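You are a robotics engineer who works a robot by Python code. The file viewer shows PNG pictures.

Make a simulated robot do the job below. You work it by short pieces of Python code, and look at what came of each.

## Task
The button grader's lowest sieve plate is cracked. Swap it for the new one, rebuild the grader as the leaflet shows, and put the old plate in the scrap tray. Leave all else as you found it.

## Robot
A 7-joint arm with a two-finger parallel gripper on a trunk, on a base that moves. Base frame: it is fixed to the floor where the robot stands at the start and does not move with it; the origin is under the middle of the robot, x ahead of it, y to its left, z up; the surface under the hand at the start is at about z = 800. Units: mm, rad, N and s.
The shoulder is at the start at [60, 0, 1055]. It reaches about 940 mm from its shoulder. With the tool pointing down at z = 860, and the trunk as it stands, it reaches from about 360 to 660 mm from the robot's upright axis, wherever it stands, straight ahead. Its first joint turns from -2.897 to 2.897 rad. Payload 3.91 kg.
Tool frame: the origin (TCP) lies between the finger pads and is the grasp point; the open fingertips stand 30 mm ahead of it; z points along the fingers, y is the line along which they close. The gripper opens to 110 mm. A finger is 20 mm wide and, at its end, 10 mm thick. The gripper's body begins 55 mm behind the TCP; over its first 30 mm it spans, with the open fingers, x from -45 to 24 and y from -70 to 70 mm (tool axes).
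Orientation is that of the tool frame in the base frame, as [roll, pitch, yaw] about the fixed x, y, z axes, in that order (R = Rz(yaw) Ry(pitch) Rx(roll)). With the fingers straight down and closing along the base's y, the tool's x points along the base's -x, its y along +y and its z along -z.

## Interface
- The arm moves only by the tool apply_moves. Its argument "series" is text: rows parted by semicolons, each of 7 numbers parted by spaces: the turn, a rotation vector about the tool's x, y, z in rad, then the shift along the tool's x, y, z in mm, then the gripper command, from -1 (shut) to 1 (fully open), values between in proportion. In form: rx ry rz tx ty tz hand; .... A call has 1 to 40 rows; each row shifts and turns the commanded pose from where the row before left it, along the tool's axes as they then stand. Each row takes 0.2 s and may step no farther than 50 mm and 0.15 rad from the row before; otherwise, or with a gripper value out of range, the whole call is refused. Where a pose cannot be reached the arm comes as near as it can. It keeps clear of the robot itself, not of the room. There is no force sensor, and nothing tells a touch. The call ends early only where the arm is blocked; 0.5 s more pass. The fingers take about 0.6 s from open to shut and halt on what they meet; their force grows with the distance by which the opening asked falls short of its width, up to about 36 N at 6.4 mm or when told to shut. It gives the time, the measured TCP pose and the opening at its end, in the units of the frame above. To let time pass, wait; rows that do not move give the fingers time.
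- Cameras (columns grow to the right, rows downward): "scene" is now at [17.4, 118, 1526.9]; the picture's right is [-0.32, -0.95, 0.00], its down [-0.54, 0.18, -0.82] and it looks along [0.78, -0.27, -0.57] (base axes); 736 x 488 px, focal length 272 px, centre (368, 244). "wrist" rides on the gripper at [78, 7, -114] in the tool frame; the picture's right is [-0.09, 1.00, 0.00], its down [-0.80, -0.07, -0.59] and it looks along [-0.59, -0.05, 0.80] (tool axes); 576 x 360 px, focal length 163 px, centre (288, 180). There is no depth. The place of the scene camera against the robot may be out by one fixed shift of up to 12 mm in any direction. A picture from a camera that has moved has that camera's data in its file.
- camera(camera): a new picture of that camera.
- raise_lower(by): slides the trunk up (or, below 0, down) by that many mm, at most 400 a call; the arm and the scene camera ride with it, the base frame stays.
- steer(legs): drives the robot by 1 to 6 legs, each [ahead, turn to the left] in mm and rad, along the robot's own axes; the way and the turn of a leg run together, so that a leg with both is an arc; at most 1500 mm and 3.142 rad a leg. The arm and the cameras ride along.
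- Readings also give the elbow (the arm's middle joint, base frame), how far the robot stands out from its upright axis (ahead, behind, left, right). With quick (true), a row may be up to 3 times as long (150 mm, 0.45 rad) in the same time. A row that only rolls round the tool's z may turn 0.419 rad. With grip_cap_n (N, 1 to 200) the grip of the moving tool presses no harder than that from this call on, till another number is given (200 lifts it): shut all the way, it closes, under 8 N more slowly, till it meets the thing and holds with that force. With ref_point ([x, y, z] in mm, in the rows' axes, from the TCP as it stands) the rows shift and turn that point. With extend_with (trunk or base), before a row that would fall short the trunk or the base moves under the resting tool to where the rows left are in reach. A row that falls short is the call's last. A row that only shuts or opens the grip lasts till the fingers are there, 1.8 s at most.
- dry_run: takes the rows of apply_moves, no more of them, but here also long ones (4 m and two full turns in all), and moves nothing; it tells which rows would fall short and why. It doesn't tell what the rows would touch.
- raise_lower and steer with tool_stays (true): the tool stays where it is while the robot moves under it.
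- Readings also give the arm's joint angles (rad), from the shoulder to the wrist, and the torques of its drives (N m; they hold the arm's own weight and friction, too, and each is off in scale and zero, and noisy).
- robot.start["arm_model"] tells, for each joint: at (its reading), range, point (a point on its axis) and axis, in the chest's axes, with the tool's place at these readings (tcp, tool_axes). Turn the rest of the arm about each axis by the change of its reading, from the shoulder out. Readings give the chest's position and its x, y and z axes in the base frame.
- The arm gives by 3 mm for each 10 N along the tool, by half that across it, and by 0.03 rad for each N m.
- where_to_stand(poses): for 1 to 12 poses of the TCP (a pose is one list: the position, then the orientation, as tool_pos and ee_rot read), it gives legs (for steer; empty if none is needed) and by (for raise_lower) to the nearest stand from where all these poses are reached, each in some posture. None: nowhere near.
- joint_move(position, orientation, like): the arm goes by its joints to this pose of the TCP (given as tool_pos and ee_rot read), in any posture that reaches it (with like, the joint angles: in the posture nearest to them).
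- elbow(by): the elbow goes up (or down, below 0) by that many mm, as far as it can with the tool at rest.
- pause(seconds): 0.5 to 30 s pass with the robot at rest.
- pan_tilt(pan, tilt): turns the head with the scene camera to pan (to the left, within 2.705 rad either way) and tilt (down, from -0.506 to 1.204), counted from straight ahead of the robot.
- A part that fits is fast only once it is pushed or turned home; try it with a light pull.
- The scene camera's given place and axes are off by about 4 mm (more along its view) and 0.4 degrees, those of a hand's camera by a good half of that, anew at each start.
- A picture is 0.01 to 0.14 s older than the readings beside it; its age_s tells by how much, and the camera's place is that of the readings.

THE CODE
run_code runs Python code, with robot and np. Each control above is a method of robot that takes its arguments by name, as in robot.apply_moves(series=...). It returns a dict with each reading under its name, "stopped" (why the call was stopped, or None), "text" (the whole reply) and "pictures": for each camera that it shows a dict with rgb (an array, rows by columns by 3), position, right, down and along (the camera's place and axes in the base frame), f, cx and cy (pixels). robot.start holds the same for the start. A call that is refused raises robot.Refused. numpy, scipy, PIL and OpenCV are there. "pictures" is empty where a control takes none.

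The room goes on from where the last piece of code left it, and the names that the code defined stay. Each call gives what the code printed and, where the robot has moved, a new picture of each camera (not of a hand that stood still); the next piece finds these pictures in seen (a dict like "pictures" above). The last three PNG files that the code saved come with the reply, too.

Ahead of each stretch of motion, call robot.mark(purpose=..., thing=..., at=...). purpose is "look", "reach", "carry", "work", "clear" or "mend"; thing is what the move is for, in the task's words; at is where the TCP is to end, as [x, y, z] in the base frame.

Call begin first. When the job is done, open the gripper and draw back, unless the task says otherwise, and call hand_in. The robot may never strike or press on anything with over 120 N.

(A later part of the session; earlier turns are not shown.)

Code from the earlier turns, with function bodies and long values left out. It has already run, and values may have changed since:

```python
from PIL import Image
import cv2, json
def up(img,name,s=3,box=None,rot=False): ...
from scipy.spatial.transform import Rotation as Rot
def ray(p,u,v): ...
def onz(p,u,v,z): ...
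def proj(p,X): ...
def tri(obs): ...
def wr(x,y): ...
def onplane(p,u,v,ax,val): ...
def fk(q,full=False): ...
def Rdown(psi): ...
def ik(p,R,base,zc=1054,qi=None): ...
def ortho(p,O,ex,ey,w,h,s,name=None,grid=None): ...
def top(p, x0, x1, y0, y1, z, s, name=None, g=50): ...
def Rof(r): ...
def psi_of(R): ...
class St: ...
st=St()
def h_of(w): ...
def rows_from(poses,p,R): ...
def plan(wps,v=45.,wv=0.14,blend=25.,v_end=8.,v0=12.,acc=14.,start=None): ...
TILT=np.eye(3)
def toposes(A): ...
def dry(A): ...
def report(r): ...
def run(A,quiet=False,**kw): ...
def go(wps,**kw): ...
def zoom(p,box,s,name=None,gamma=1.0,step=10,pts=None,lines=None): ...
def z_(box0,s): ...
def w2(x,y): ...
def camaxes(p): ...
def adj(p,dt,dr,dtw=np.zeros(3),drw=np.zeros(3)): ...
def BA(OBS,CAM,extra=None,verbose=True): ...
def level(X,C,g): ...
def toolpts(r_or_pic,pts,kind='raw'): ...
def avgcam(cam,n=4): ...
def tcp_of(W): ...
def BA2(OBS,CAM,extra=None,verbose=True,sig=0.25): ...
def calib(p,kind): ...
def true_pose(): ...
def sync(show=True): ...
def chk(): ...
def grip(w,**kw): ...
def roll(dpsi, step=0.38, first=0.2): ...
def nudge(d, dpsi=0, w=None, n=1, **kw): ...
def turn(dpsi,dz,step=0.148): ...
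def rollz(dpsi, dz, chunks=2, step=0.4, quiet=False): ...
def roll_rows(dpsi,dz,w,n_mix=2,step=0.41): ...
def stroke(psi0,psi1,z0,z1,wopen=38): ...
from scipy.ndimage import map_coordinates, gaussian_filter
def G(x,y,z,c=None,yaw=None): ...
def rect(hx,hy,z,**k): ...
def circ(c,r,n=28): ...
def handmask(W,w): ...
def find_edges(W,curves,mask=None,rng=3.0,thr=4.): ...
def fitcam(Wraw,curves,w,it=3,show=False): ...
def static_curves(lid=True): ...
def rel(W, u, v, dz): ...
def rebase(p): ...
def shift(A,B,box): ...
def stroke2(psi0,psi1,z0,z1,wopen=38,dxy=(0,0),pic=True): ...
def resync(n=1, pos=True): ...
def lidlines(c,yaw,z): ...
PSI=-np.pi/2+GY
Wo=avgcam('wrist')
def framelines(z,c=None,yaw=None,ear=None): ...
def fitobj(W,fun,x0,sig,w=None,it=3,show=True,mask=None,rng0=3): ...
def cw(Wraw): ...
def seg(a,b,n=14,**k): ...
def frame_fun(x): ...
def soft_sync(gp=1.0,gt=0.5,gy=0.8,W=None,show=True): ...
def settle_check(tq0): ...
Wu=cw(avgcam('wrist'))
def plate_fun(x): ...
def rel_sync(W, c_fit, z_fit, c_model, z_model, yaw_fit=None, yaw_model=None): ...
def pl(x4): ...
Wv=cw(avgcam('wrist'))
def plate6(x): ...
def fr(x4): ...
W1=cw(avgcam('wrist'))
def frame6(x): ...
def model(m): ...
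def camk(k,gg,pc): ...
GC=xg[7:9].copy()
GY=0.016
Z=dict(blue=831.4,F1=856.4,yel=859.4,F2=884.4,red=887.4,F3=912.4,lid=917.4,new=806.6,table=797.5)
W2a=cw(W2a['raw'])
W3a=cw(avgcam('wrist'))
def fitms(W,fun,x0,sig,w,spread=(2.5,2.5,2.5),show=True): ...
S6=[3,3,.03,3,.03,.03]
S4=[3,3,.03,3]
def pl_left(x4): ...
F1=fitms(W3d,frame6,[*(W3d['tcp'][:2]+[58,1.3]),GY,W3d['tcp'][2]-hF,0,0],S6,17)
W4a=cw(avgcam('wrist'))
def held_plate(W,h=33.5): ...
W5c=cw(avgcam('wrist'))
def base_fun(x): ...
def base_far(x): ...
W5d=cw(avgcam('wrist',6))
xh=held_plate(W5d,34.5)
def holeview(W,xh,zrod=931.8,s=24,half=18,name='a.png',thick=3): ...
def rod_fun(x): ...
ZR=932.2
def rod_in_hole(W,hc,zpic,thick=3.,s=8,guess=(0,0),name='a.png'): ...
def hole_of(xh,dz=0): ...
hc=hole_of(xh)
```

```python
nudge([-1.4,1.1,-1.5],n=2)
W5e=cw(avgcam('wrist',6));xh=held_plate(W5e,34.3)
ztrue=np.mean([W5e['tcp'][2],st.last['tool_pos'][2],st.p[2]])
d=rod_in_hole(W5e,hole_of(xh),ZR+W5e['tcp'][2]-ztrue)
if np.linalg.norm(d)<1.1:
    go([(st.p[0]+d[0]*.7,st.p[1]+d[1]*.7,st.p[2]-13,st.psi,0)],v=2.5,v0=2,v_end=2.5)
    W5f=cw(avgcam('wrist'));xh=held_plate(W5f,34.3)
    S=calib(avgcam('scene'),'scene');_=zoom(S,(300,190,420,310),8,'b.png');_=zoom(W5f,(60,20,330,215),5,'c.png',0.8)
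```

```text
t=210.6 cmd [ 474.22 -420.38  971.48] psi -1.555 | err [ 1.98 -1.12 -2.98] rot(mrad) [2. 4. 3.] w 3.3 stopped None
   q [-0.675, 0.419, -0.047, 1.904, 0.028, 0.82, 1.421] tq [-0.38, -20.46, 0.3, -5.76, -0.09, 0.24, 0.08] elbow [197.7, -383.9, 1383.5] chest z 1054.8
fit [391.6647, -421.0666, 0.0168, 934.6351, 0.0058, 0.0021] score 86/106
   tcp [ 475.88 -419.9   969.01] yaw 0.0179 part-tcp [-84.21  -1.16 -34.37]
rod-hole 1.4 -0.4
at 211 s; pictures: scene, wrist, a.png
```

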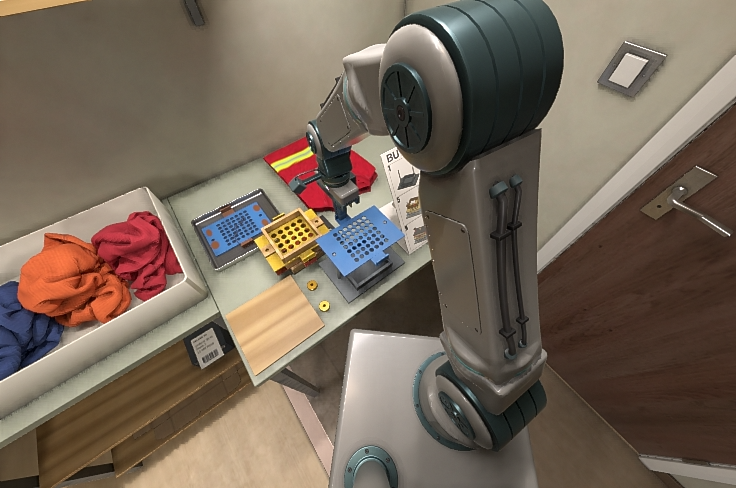

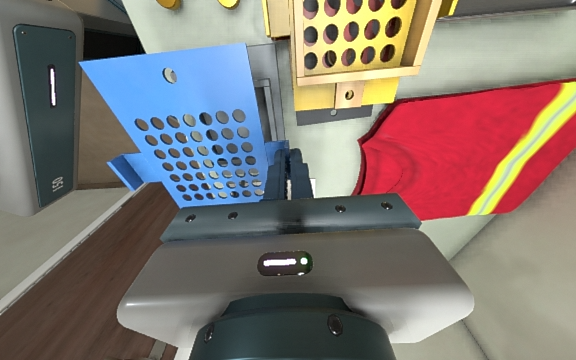

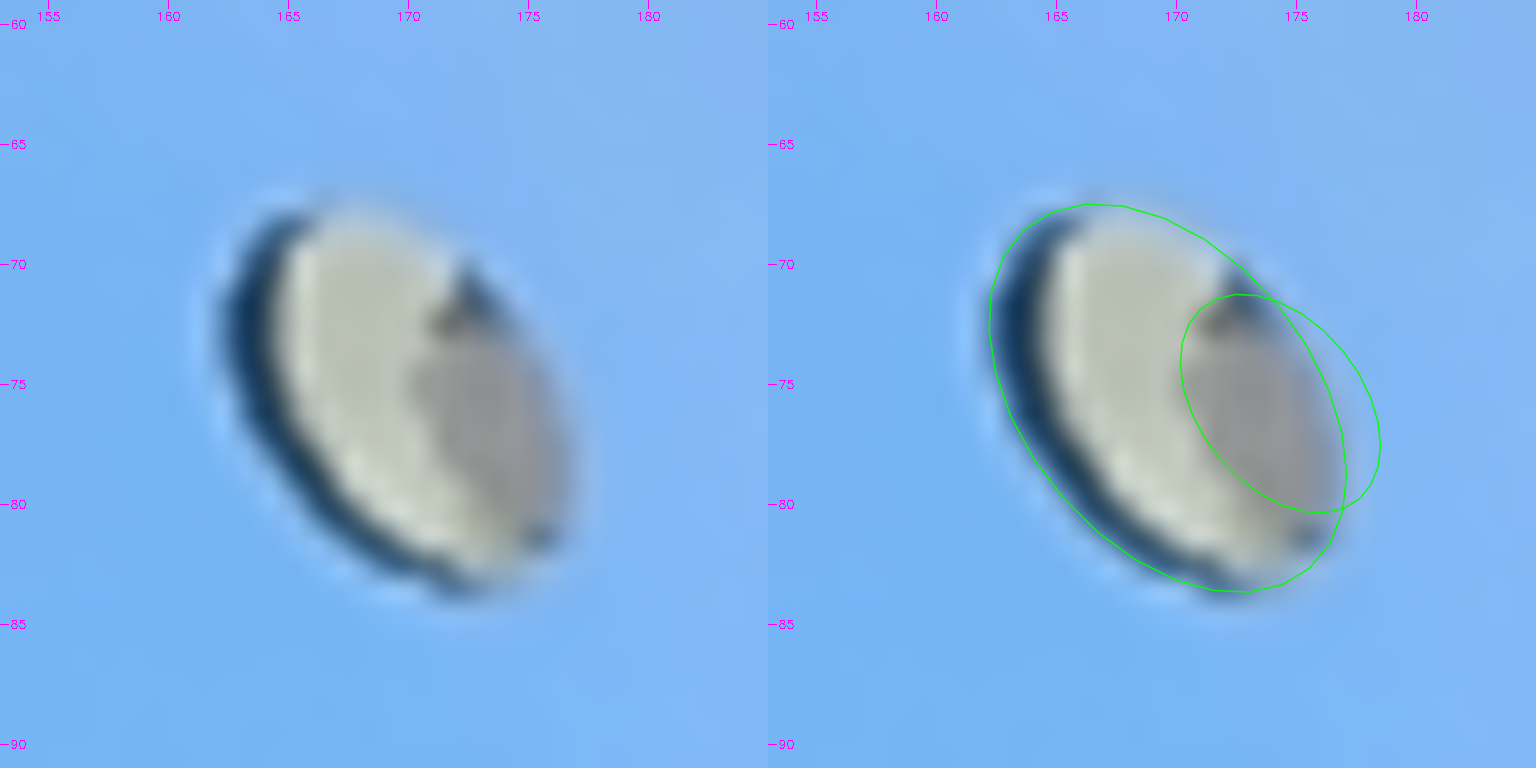

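```python
A=[np.r_[st.p+[0.7,-0.5,-dz],st.psi,0] for dz in (0.7,2,3.5,5.5,8,10)]
run(A)
W5f=cw(avgcam('wrist'));xh=held_plate(W5f,34.3)
S=calib(avgcam('scene'),'scene');_=zoom(S,(300,190,420,310),8,'b.png');_=zoom(W5f,(60,20,330,215),5,'c.png',0.8)
```

```text
t=212.3 cmd [ 474.92 -420.88  961.48] psi -1.555 | err [ 1.98 -1.82  0.32] rot(mrad) [2. 4. 3.] w 3.3 stopped None
   q [-0.672, 0.436, -0.047, 1.911, 0.03, 0.799, 1.415] tq [-0.54, -19.77, 0.21, -5.95, -0.08, 0.19, 0.1] elbow [204.2, -387.0, 1379.7] chest z 1054.8
fit [391.043, -423.3519, 0.0147, 926.3693, 0.0072, -0.0018] score 88/104
   tcp [ 475.1  -422.31  960.25] yaw 0.0164 part-tcp [-84.06  -1.04 -33.88]
at 212 s; pictures: scene, wrist, b.png, c.png
```

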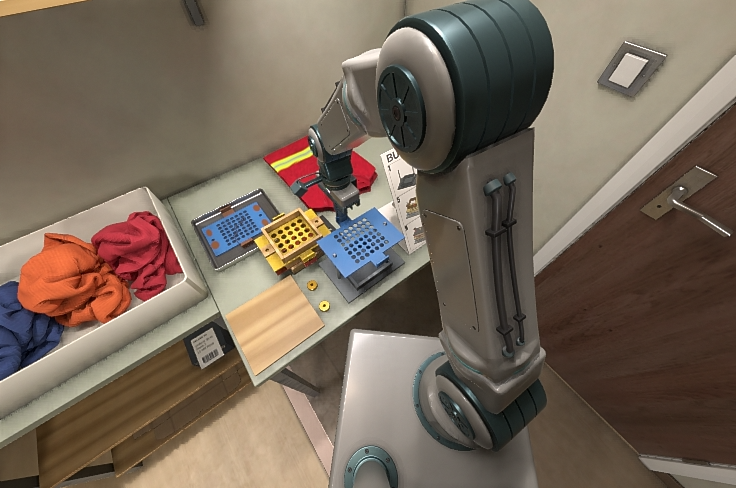

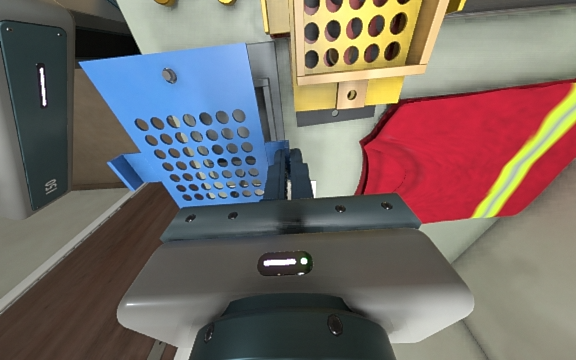

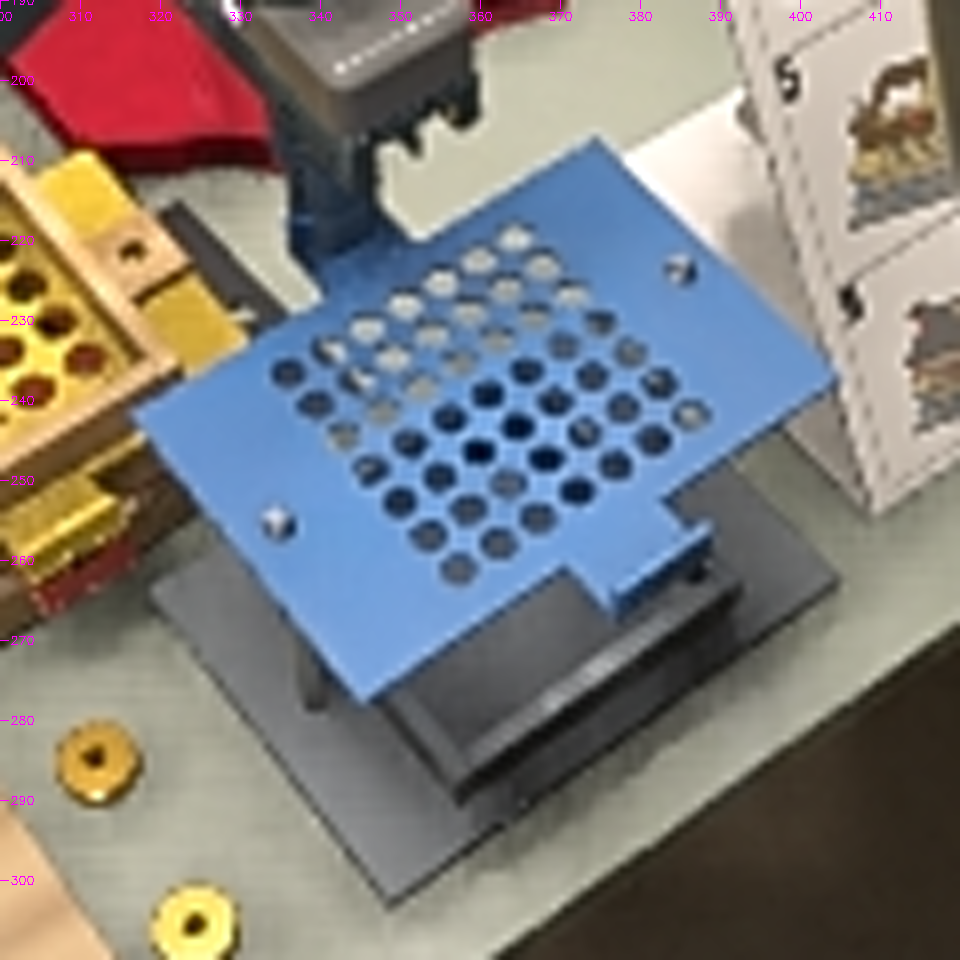

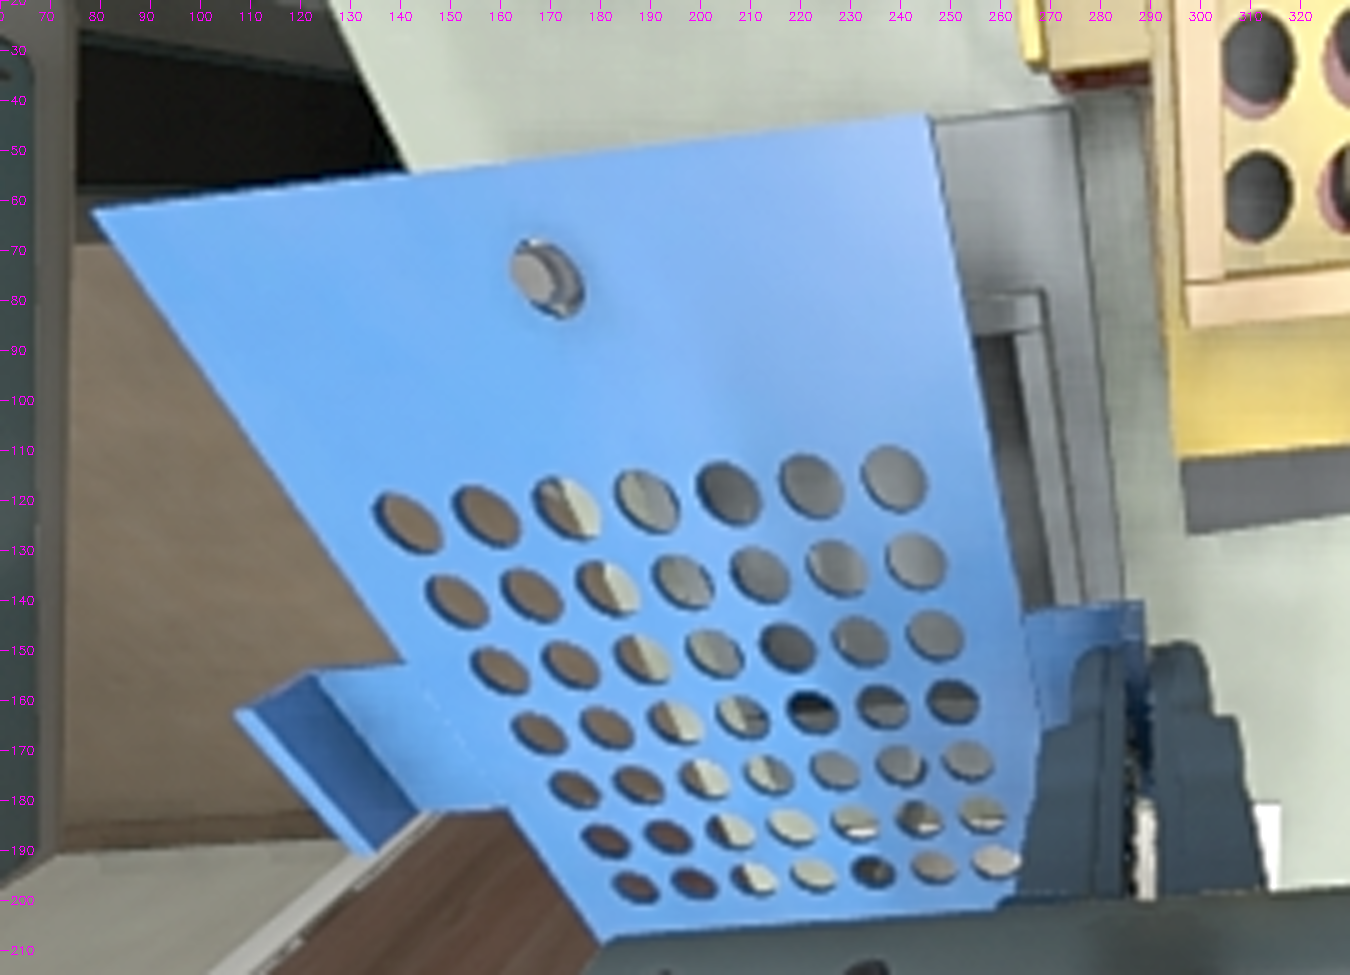

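```python
x0,y0=st.p[0]+0.3,st.p[1]+0.3
go([(x0,y0,905,st.psi,0)],v=10,v0=4,v_end=8)
W5g=cw(avgcam('wrist'));xh=held_plate(W5g,34.3);hh=W5g['tcp'][2]-xh[3]
ims=[zoom(W5g,(60,20,330,215),4,None,0.8)]
if hh>33 and abs(xh[5])<0.02:
    tq0=st.last['joint torques'][1];dz=np.mean([W5g['tcp'][2],st.last['tool_pos'][2]])-st.p[2]
    go([(x0,y0,875,st.psi,0),(x0,y0,865.0-dz,st.psi,0,4)],v=10,v0=6,v_end=3,blend=3);settle_check(tq0)
    W5h=cw(avgcam('wrist'));xh=held_plate(W5h,33.8);ims.append(zoom(W5h,(60,20,330,215),4,None,0.8))
Image.fromarray(np.vstack(ims)).save('a.png')
```

```text
t=213.8 cmd [ 475.22 -420.58  905.  ] psi -1.555 | err [ 1.78 -0.52 -1.  ] rot(mrad) [2. 4. 3.] w 3.3 stopped None
   q [-0.67, 0.538, -0.044, 1.944, 0.037, 0.665, 1.41] tq [-0.08, -22.22, 0.14, -5.23, -0.03, 0.33, 0.08] elbow [236.0, -388.5, 1363.8] chest z 1054.8
fit [392.8114, -423.8562, 0.0193, 868.7094, 0.0036, -0.002] score 68/100
   tcp [ 476.72 -422.55  902.38] yaw 0.0189 part-tcp [-83.9   -1.31 -33.67]
t=215.2 cmd [ 475.22 -420.58  866.81] psi -1.555 | err [ 0.68 -0.12 -1.11] rot(mrad) [2. 4. 3.] w 3.3 stopped None
   q [-0.67, 0.613, -0.04, 1.955, 0.044, 0.578, 1.407] tq [-0.27, -21.74, -0.04, -4.72, -0.12, 0.37, 0.11] elbow [255.0, -392.0, 1346.4] chest z 1054.8
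  dz -1.1 tq2 change 0.5
fit [391.4399, -421.7106, 0.0182, 831.196, 0.0038, 0.0075] score 76/102
   tcp [ 475.84 -420.54  865.84] yaw 0.0173 part-tcp [-84.4   -1.17 -34.65]
at 215 s; pictures: scene, wrist, a.png
```

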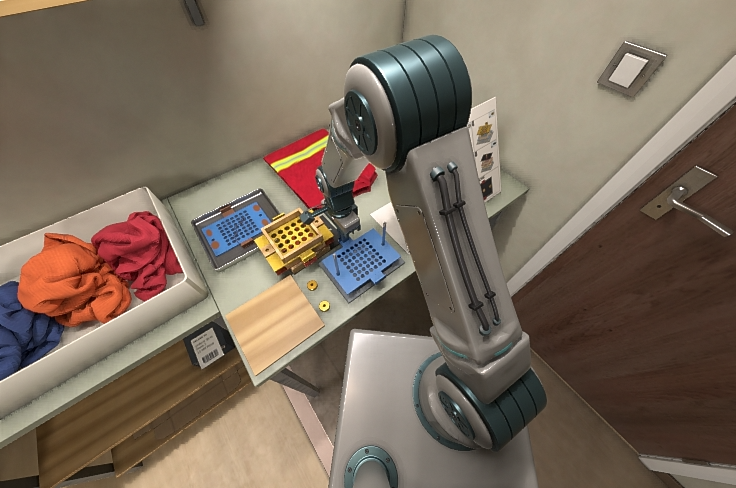

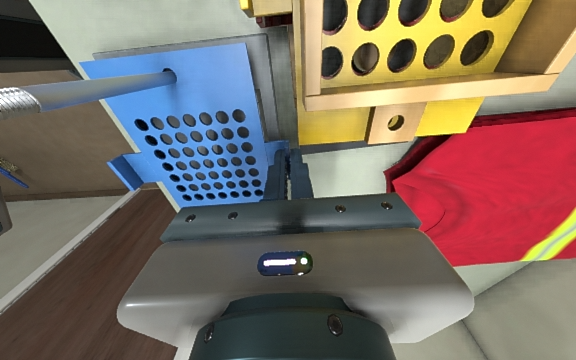

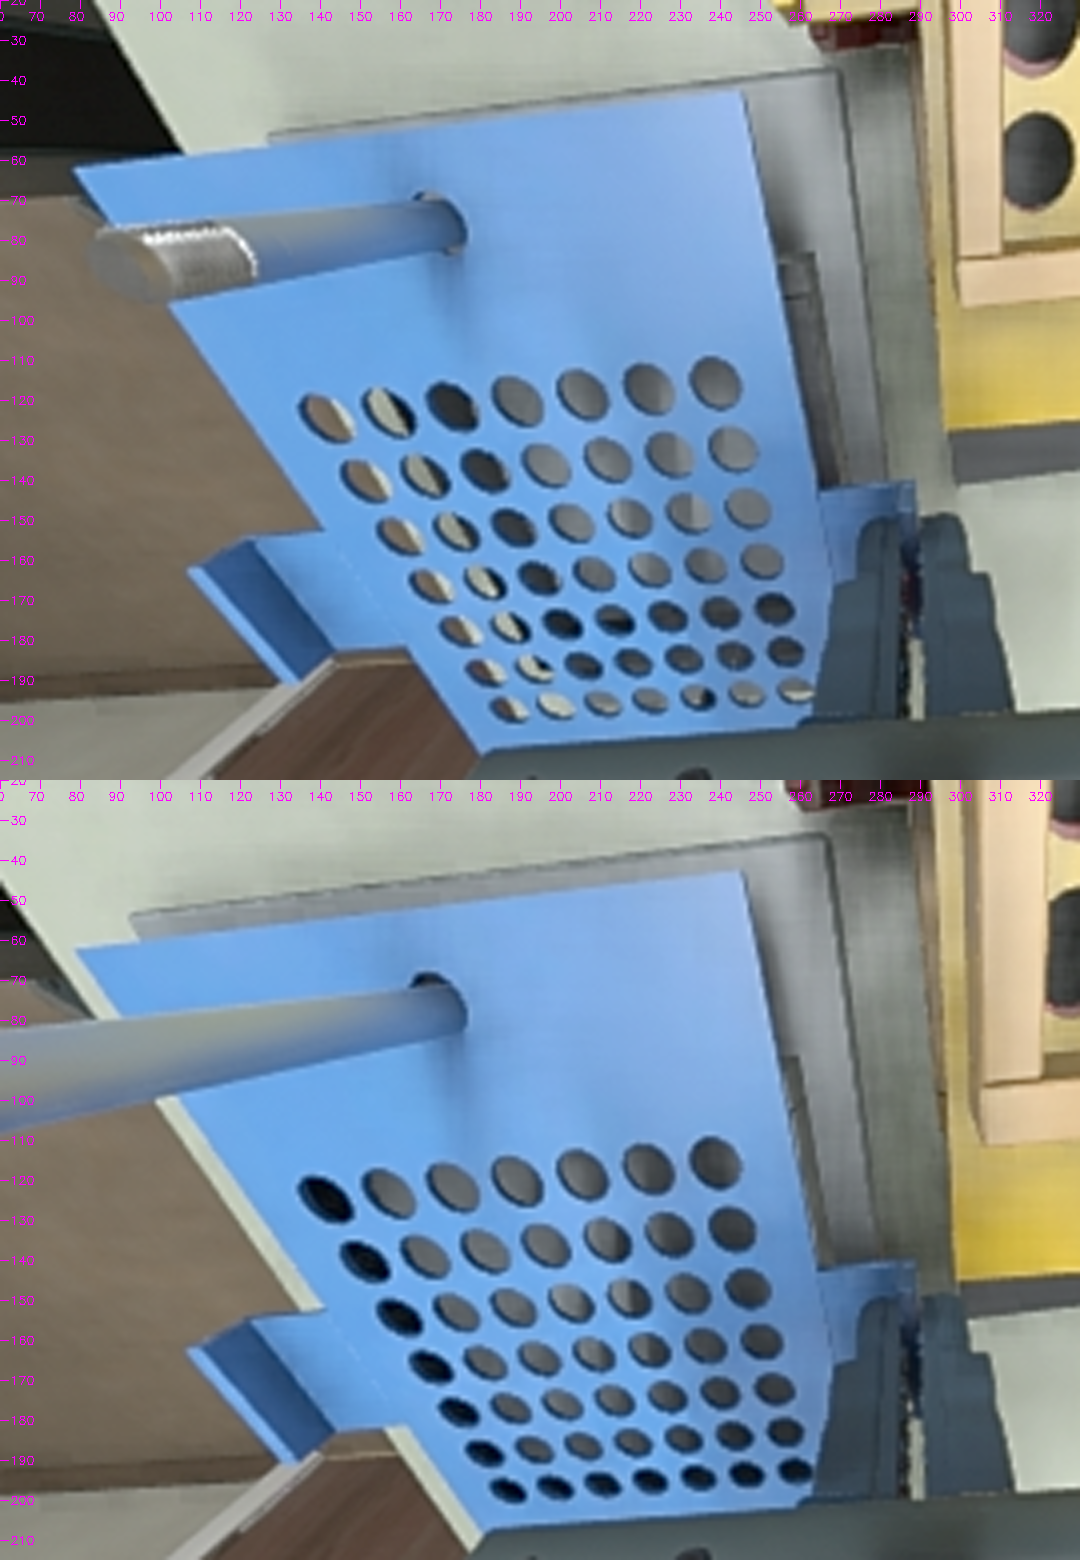

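```python
robot.mark(purpose="clear",thing="new blue plate",at=[x0,y0,900])
grip(15)
W5i=cw(avgcam('wrist'));xn=fitms(W5i,plate6,[*GC,GY,Z['blue'],0,0],S6,15)
soft_sync(gp=0.7,W=W5i)
def tilt_x(a): 
    global TILT
    TILT=Rot.from_rotvec([0,a,0]).as_matrix()   # tool y is the base's x here
T=G(-58,0,0,c=F1[:2],yaw=F1[2])[:2];ps=-np.pi/2+0.012
robot.mark(purpose="reach",thing="first frame, by its near wall",at=[*T,897])
tilt_x(-0.012)
A=plan([(st.p[0],st.p[1],893,PSI,16),(st.p[0]+2,st.p[1]+8,945,PSI,17),(*T,946,ps,17),(*T,927,ps,17,12)],blend=[10,24,10]);print(len(A),dry(A));r=run(A)
W6a=cw(avgcam('wrist'));xf=fitms(W6a,frame6,F1,S6,17);print(W6a['tcp'],psi_of(W6a['R']))
_=zoom(W6a,(220,0,520,220),5,'a.png',0.8,lines=frame6(xf))
```

```text
grip -> 15.3 t 215.7 None
fit [391.7748, -421.8625, 0.0158, 831.2762, 0.0016, 0.0049] score 88/117
sync d [ 1.06 -0.05 -1.23] [-0.3  3.8  2. ]
7 every row is in reach
t=217.6 cmd [ 492.48 -303.2   927.  ] psi -1.559 | err [ 1.22 -0.6  -1.  ] rot(mrad) [ 2. -2.  0.] w 16.5 stopped None
   q [-0.92, 0.531, -0.042, 1.869, 0.016, 0.744, 1.684] tq [0.34, -21.57, 0.25, -5.1, 0.01, 0.05, 0.02] elbow [230.3, -334.4, 1366.5] chest z 1054.8
fit [549.1467, -300.446, 0.0114, 882.6577, -0.0168, -0.006] score 147/210
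[ 491.82 -301.9   925.68] -1.5585823427145895
at 218 s; pictures: scene, wrist, a.png
```

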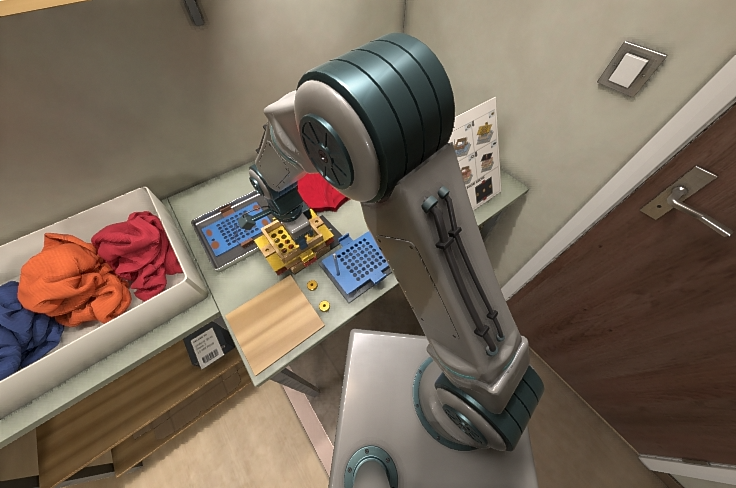

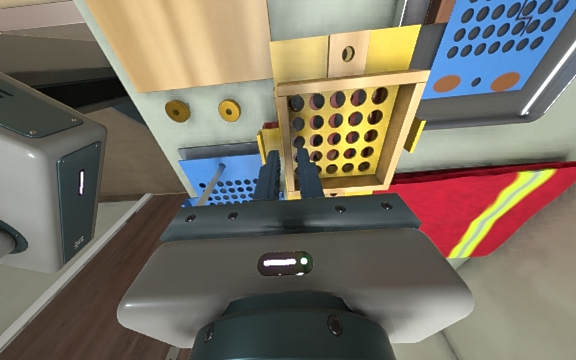

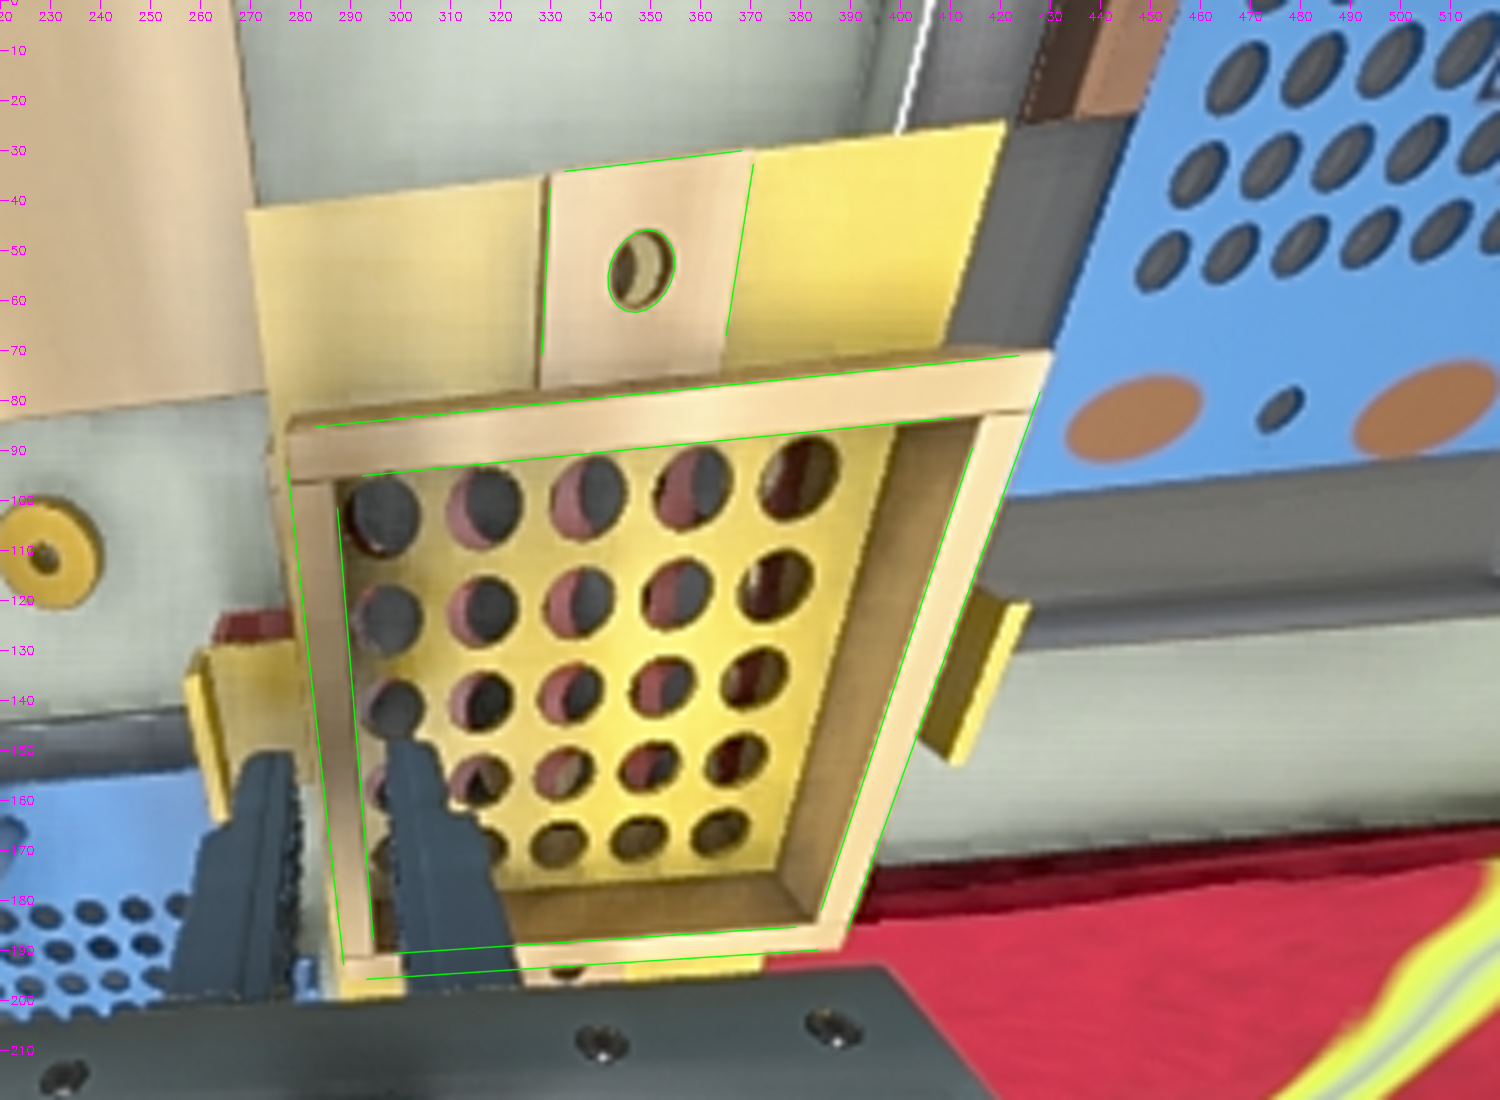

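```python
def approach(W,target,ps,w,dz_mid=14):
    # target: TCP place in this picture's frame
    t=st.p+(np.array(target)-W['tcp']);print('approach by',t-st.p)
    go([(t[0],t[1],t[2]+dz_mid,ps,w),(*t,ps,w)],v=12,v_end=4,blend=5)
def held_frame(W,h=14):
    x=fitms(W,frame6,[*(W['tcp'][:2]+[58,1]),psi_of(W['R'])+np.pi/2,W['tcp'][2]-h,0,0],S6,8,spread=(1,2.5,2))
    print('   tcp',W['tcp'],'yaw %.4f'%(psi_of(W['R'])+np.pi/2),'part-tcp',np.r_[x[:2],x[3]]-W['tcp']);return x
approach(W6a,G(-58,0,xf[3]+13,c=xf[:2],yaw=xf[2]),st.psi+(xf[2]-np.pi/2-psi_of(W6a['R'])),17)
grip(0)
W6b=cw(avgcam('wrist'));xv=held_frame(W6b);off=np.r_[xv[:2],xv[3]]-W6b['tcp']
soft_sync(gp=0.7,gt=0.4,gy=0.5,W=W6b)
T=GC-off[:2];zt=ZR+11+25-off[2]
robot.mark(purpose="carry",thing="first frame, onto the rods",at=[*T,870])
tilt_x(0)
A=plan([(st.p[0],st.p[1],925,st.psi,0,12),(st.p[0]-2,st.p[1]-2,1000,PSI,0,35),(T[0],T[1],1002,PSI,0),(*T,zt,PSI,0,8)],blend=[4,18,8],v0=4,v_end=4);print(len(A),dry(A));r=run(A)
W6c=cw(avgcam('wrist'));xh=held_frame(W6c,-off[2])
def rods_lines(W,dz=0,c=None):
    L=[]
    for s in(1,-1):
        b=G(0,78*s,0,c=c);v=b[:2]-W['position'][:2];n=np.array([-v[1],v[0]])/np.linalg.norm(v)
        L+=circ([b[0],b[1],ZR+dz],3)+[np.linspace([*(b[:2]+4*k*n),835+dz],[*(b[:2]+4*k*n),928+dz],16) for k in(1,-1)]
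    return L
_=zoom(W6c,(250,10,490,215),6,'a.png',0.8,lines=rods_lines(W6c))
```

```text
approach by [ -0.67   0.79 -30.02]
t=218.5 cmd [ 491.8  -302.41  896.98] psi -1.560 | err [-1.    0.71 -1.68] rot(mrad) [ 2. -2.  1.] w 16.5 stopped None
   q [-0.922, 0.583, -0.04, 1.888, 0.019, 0.67, 1.682] tq [0.46, -21.93, 0.16, -4.74, -0.05, 0.04, 0.05] elbow [245.9, -329.3, 1349.2] chest z 1054.8
grip -> 6.9 t 219.1 None
fit [548.6796, -302.1429, 0.0118, 881.988, -0.0135, -0.013] score 113/158
   tcp [ 490.6  -302.91  894.5 ] yaw 0.0118 part-tcp [ 58.08   0.77 -12.51]
sync d [-1.05  0.05 -2.03] [ 0.7 -0.6  0.8]
13 every row is in reach
t=222.1 cmd [ 334.25 -423.25  980.71] psi -1.555 | err [ 1.65  0.85 -1.61] rot(mrad) [ 1.  4. -3.] w 6.9 stopped None
   q [-0.707, 0.106, -0.126, 2.339, 0.023, 0.702, 1.375] tq [-0.2, -12.46, 0.24, -5.28, -0.07, 0.15, 0.12] elbow [87.9, -376.4, 1428.8] chest z 1054.8
fit [394.5517, -420.2429, 0.0136, 966.7364, 0.0055, -0.0151] score 114/158
   tcp [ 336.5  -421.21  979.91] yaw 0.0125 part-tcp [ 58.05   0.97 -13.17]
at 222 s; pictures: scene, wrist, a.png
```

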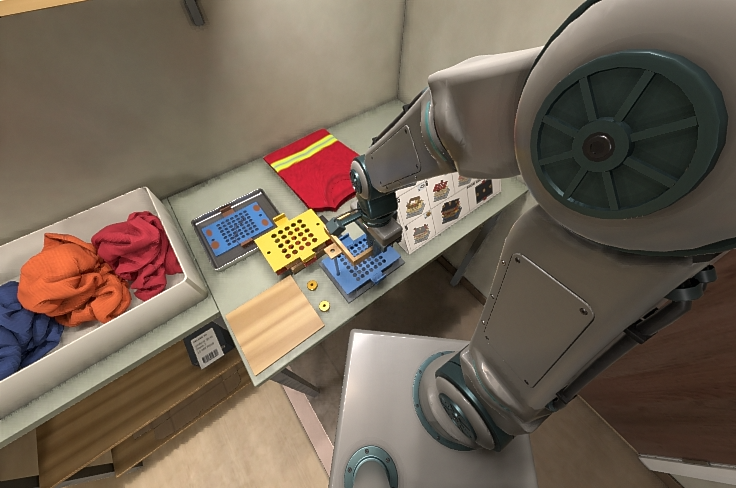

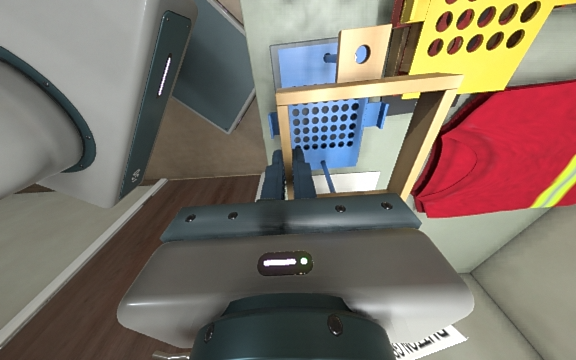

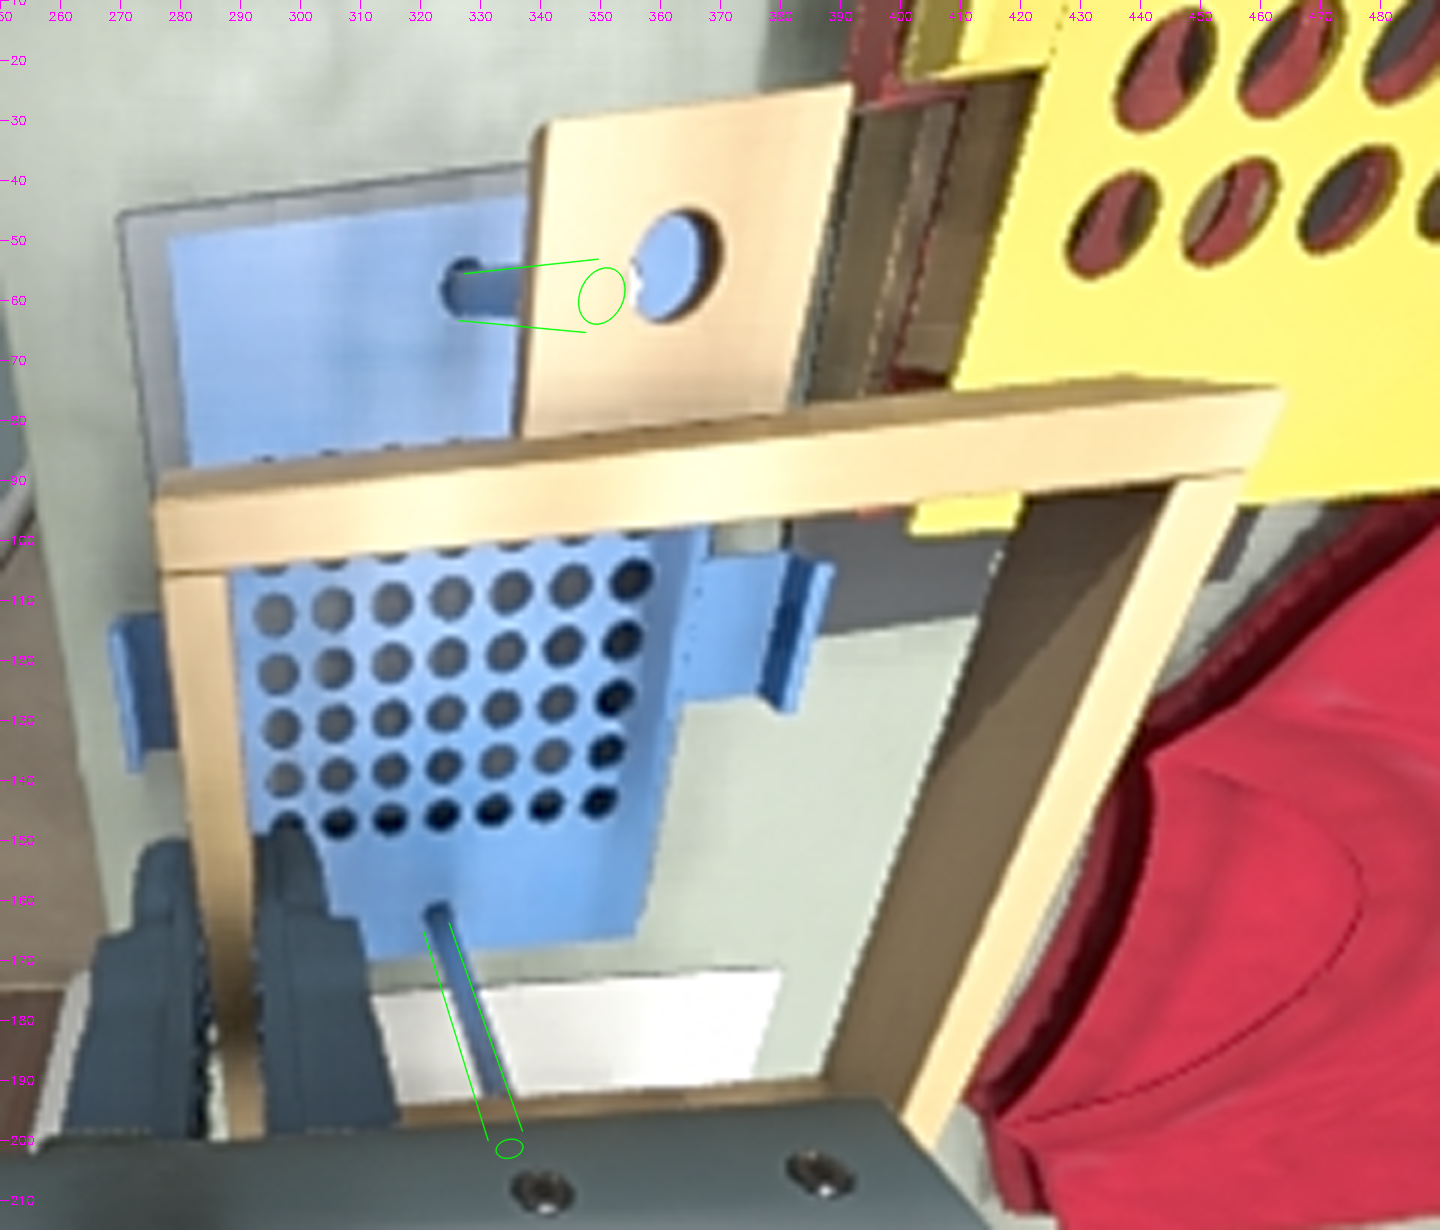

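```python
def under_frame(W,zplate):
    def fun(x):
        cx,cy,yaw,dz,px,py,pyaw=x;k=dict(c=(cx,cy),yaw=yaw);kp=dict(c=(cx+px,cy+py),yaw=yaw+pyaw);L=[]
        for s in(1,-1):
            b=G(0,78*s,0,**k);v=b[:2]-W['position'][:2];n=np.array([-v[1],v[0]])/np.linalg.norm(v)
            L+=[np.linspace([*(b[:2]+4*j*n),zplate+5+dz],[*(b[:2]+4*j*n),918+dz],26) for j in(1,-1)]
        z=zplate+dz
        L+=[seg((-62,92,z),(62,92,z),20,**kp),seg((-62,-92,z),(62,-92,z),20,**kp),seg((-62,92,z),(-62,22,z),**kp),seg((62,-22,z),(62,-92,z),**kp),seg((62,92,z),(62,22,z),**kp)]
        L+=[seg((-75,100,803.5+dz),(75,100,803.5+dz),16,**k),seg((-75,100,803.5+dz),(-75,30,803.5+dz),10,**k)]
        return L
    return fun
def frame_mask(W,xh):
    m=handmask(W,8);k=dict(c=xh[:2],yaw=xh[2]);z=xh[3]
    def box(x0,x1,y0,y1,z0,z1):
        P=np.array([G(a,b,c,**k) for a in(x0-1.5,x1+1.5) for b in(y0-1.5,y1+1.5) for c in(z0,z1)])
        cv2.fillConvexPoly(m,cv2.convexHull(proj(W,P).astype(np.int32)),1)
    box(-62,62,54,62,z-25,z);box(-62,62,-62,-54,z-25,z);box(-62,-54,-62,62,z-25,z);box(54,62,-62,62,z-25,z);box(-16,16,62,92,z-25,z-17);box(-16,16,-92,-62,z-25,z-17)
    return cv2.dilate(m,np.ones((3,3),np.uint8))
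def frame_offset(W,xh,zplate,name='a.png'):
    fn=under_frame(W,zplate);m=frame_mask(W,xh)
    x=fitobj(W,fn,[*GC,GY,0,0,0,0],[2,2,.004,1.2,.7,.7,.005],mask=m,it=4,rng0=2.5)
    # holes at the frame's underside
    C=np.r_[xh[:2],xh[3]];Rr=Rot.from_rotvec([xh[4],xh[5]+0.008,0]).as_matrix()
    out=[]
    for s in(1,-1):
        h=(G(0,78*s,xh[3]-22,c=xh[:2],yaw=xh[2])-C)@Rr.T+C;out.append(G(0,78*s,0,c=x[:2],yaw=x[2])[:2]-h[:2])
    gap=xh[3]-25-(ZR+x[3]);print('rod-hole L',out[0],'R',out[1],'gap %.1f'%gap)
    _=zoom(W,(250,10,490,215),6,name,0.8,lines=fn(x)+circ(G(0,78,ZR+x[3],c=x[:2],yaw=x[2]),3))
    return (out[0]+out[1])/2,x[2]-xh[2],gap
d,dy,gap=frame_offset(W6c,xh,Z['blue'])
```

```text
fit [393.6104, -421.6628, 0.0188, 0.6196, 0.6151, 1.0918, 0.0041] n 118 med 0.16
rod-hole L [-1.5  -1.55] R [-0.69 -1.53] gap 8.9
at 222 s; pictures: a.png
```

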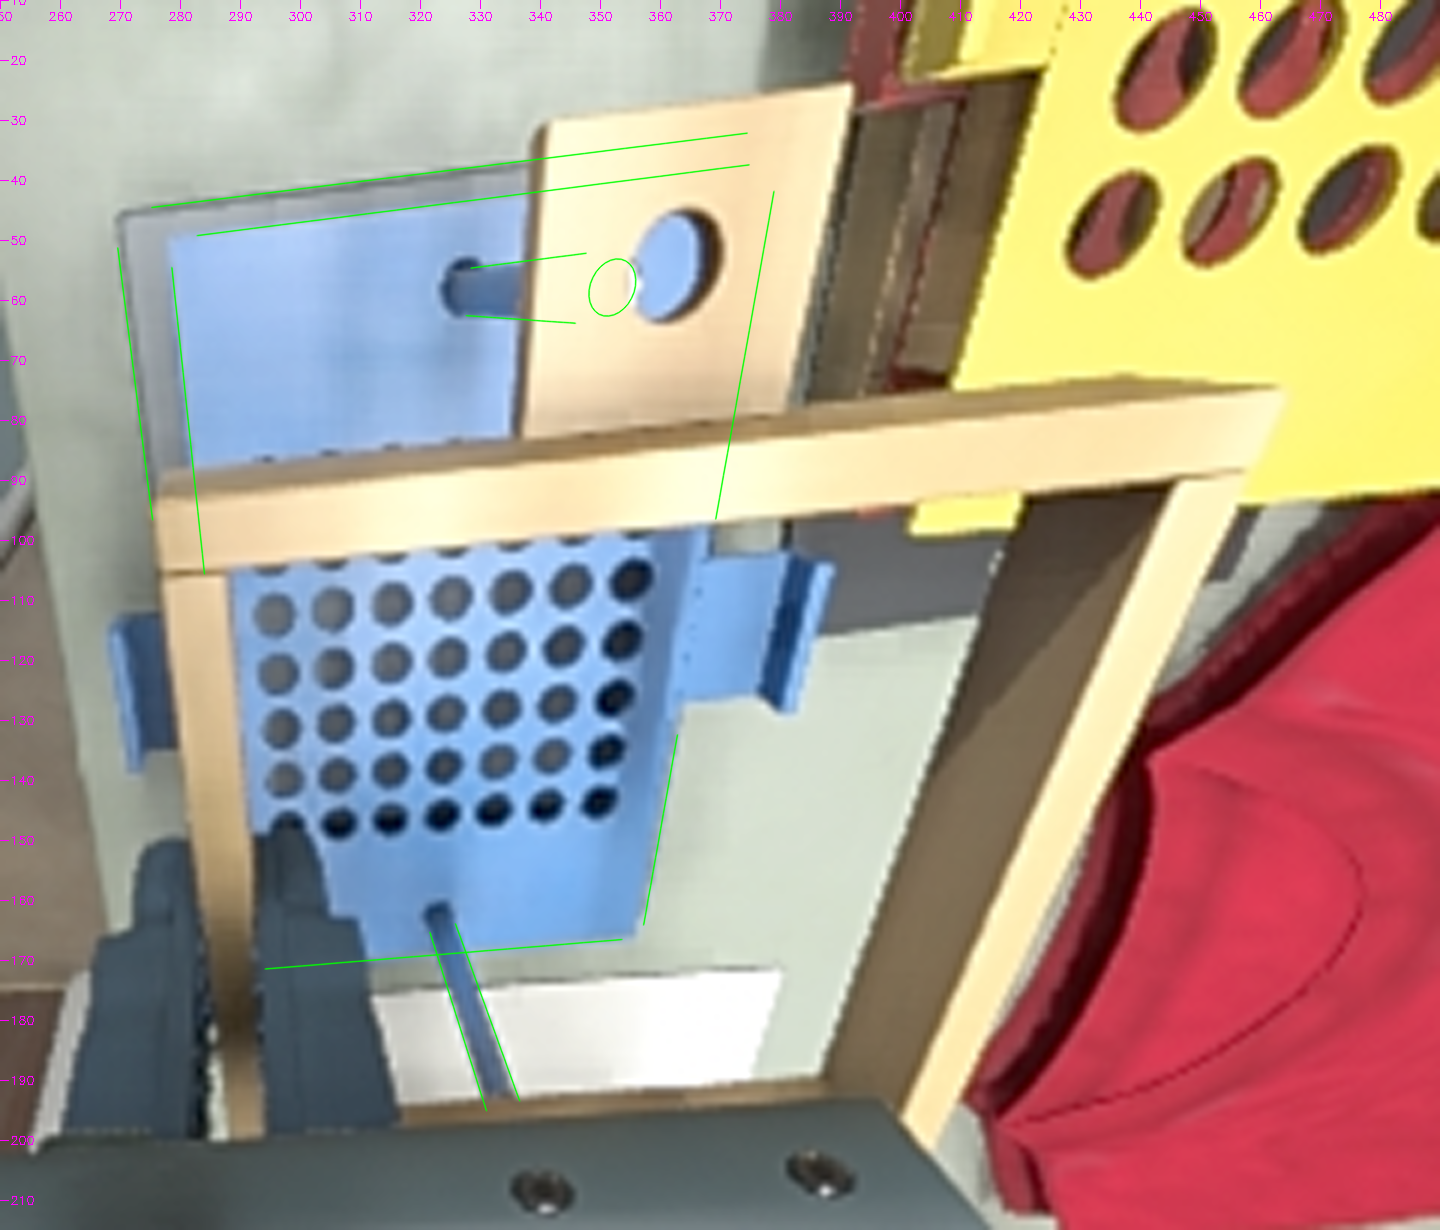

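```python
robot.mark(purpose='carry',thing='first frame, onto the rods',at=[333.5,-424.5,870])
r=nudge([-0.9,-1.2,-5.5],dpsi=0.003,n=2)
Wr=avgcam('wrist',4);W=cw(Wr)
xh=held_frame(W,13.2)
d,dy,gap=frame_offset(W,xh,Z['blue']);print(d,dy,gap)
```

```text
t=222.7 cmd [ 333.35 -424.45  975.21] psi -1.552 | err [ 1.05  1.35 -0.41] rot(mrad) [ 1.  4. -6.] w 6.9 stopped None
   q [-0.702, 0.115, -0.127, 2.346, 0.024, 0.682, 1.368] tq [0.13, -12.22, 0.18, -5.06, -0.08, 0.06, 0.07] elbow [91.4, -379.2, 1428.3] chest z 1054.8
fit [392.4332, -422.5067, 0.0115, 961.2655, 0.0043, -0.0149] score 119/158
   tcp [ 334.4  -423.4   974.19] yaw 0.0110 part-tcp [ 58.03   0.89 -12.93]
fit [392.6716, -422.2473, 0.0162, 0.3831, 0.3623, 0.8522, 0.0035] n 112 med 0.16
rod-hole L [-0.28  0.16] R [0.45 0.17] gap 3.7
[0.09 0.16] 0.004719147050704427 3.6824223297323897
at 223 s; pictures: scene, wrist, a.png
```

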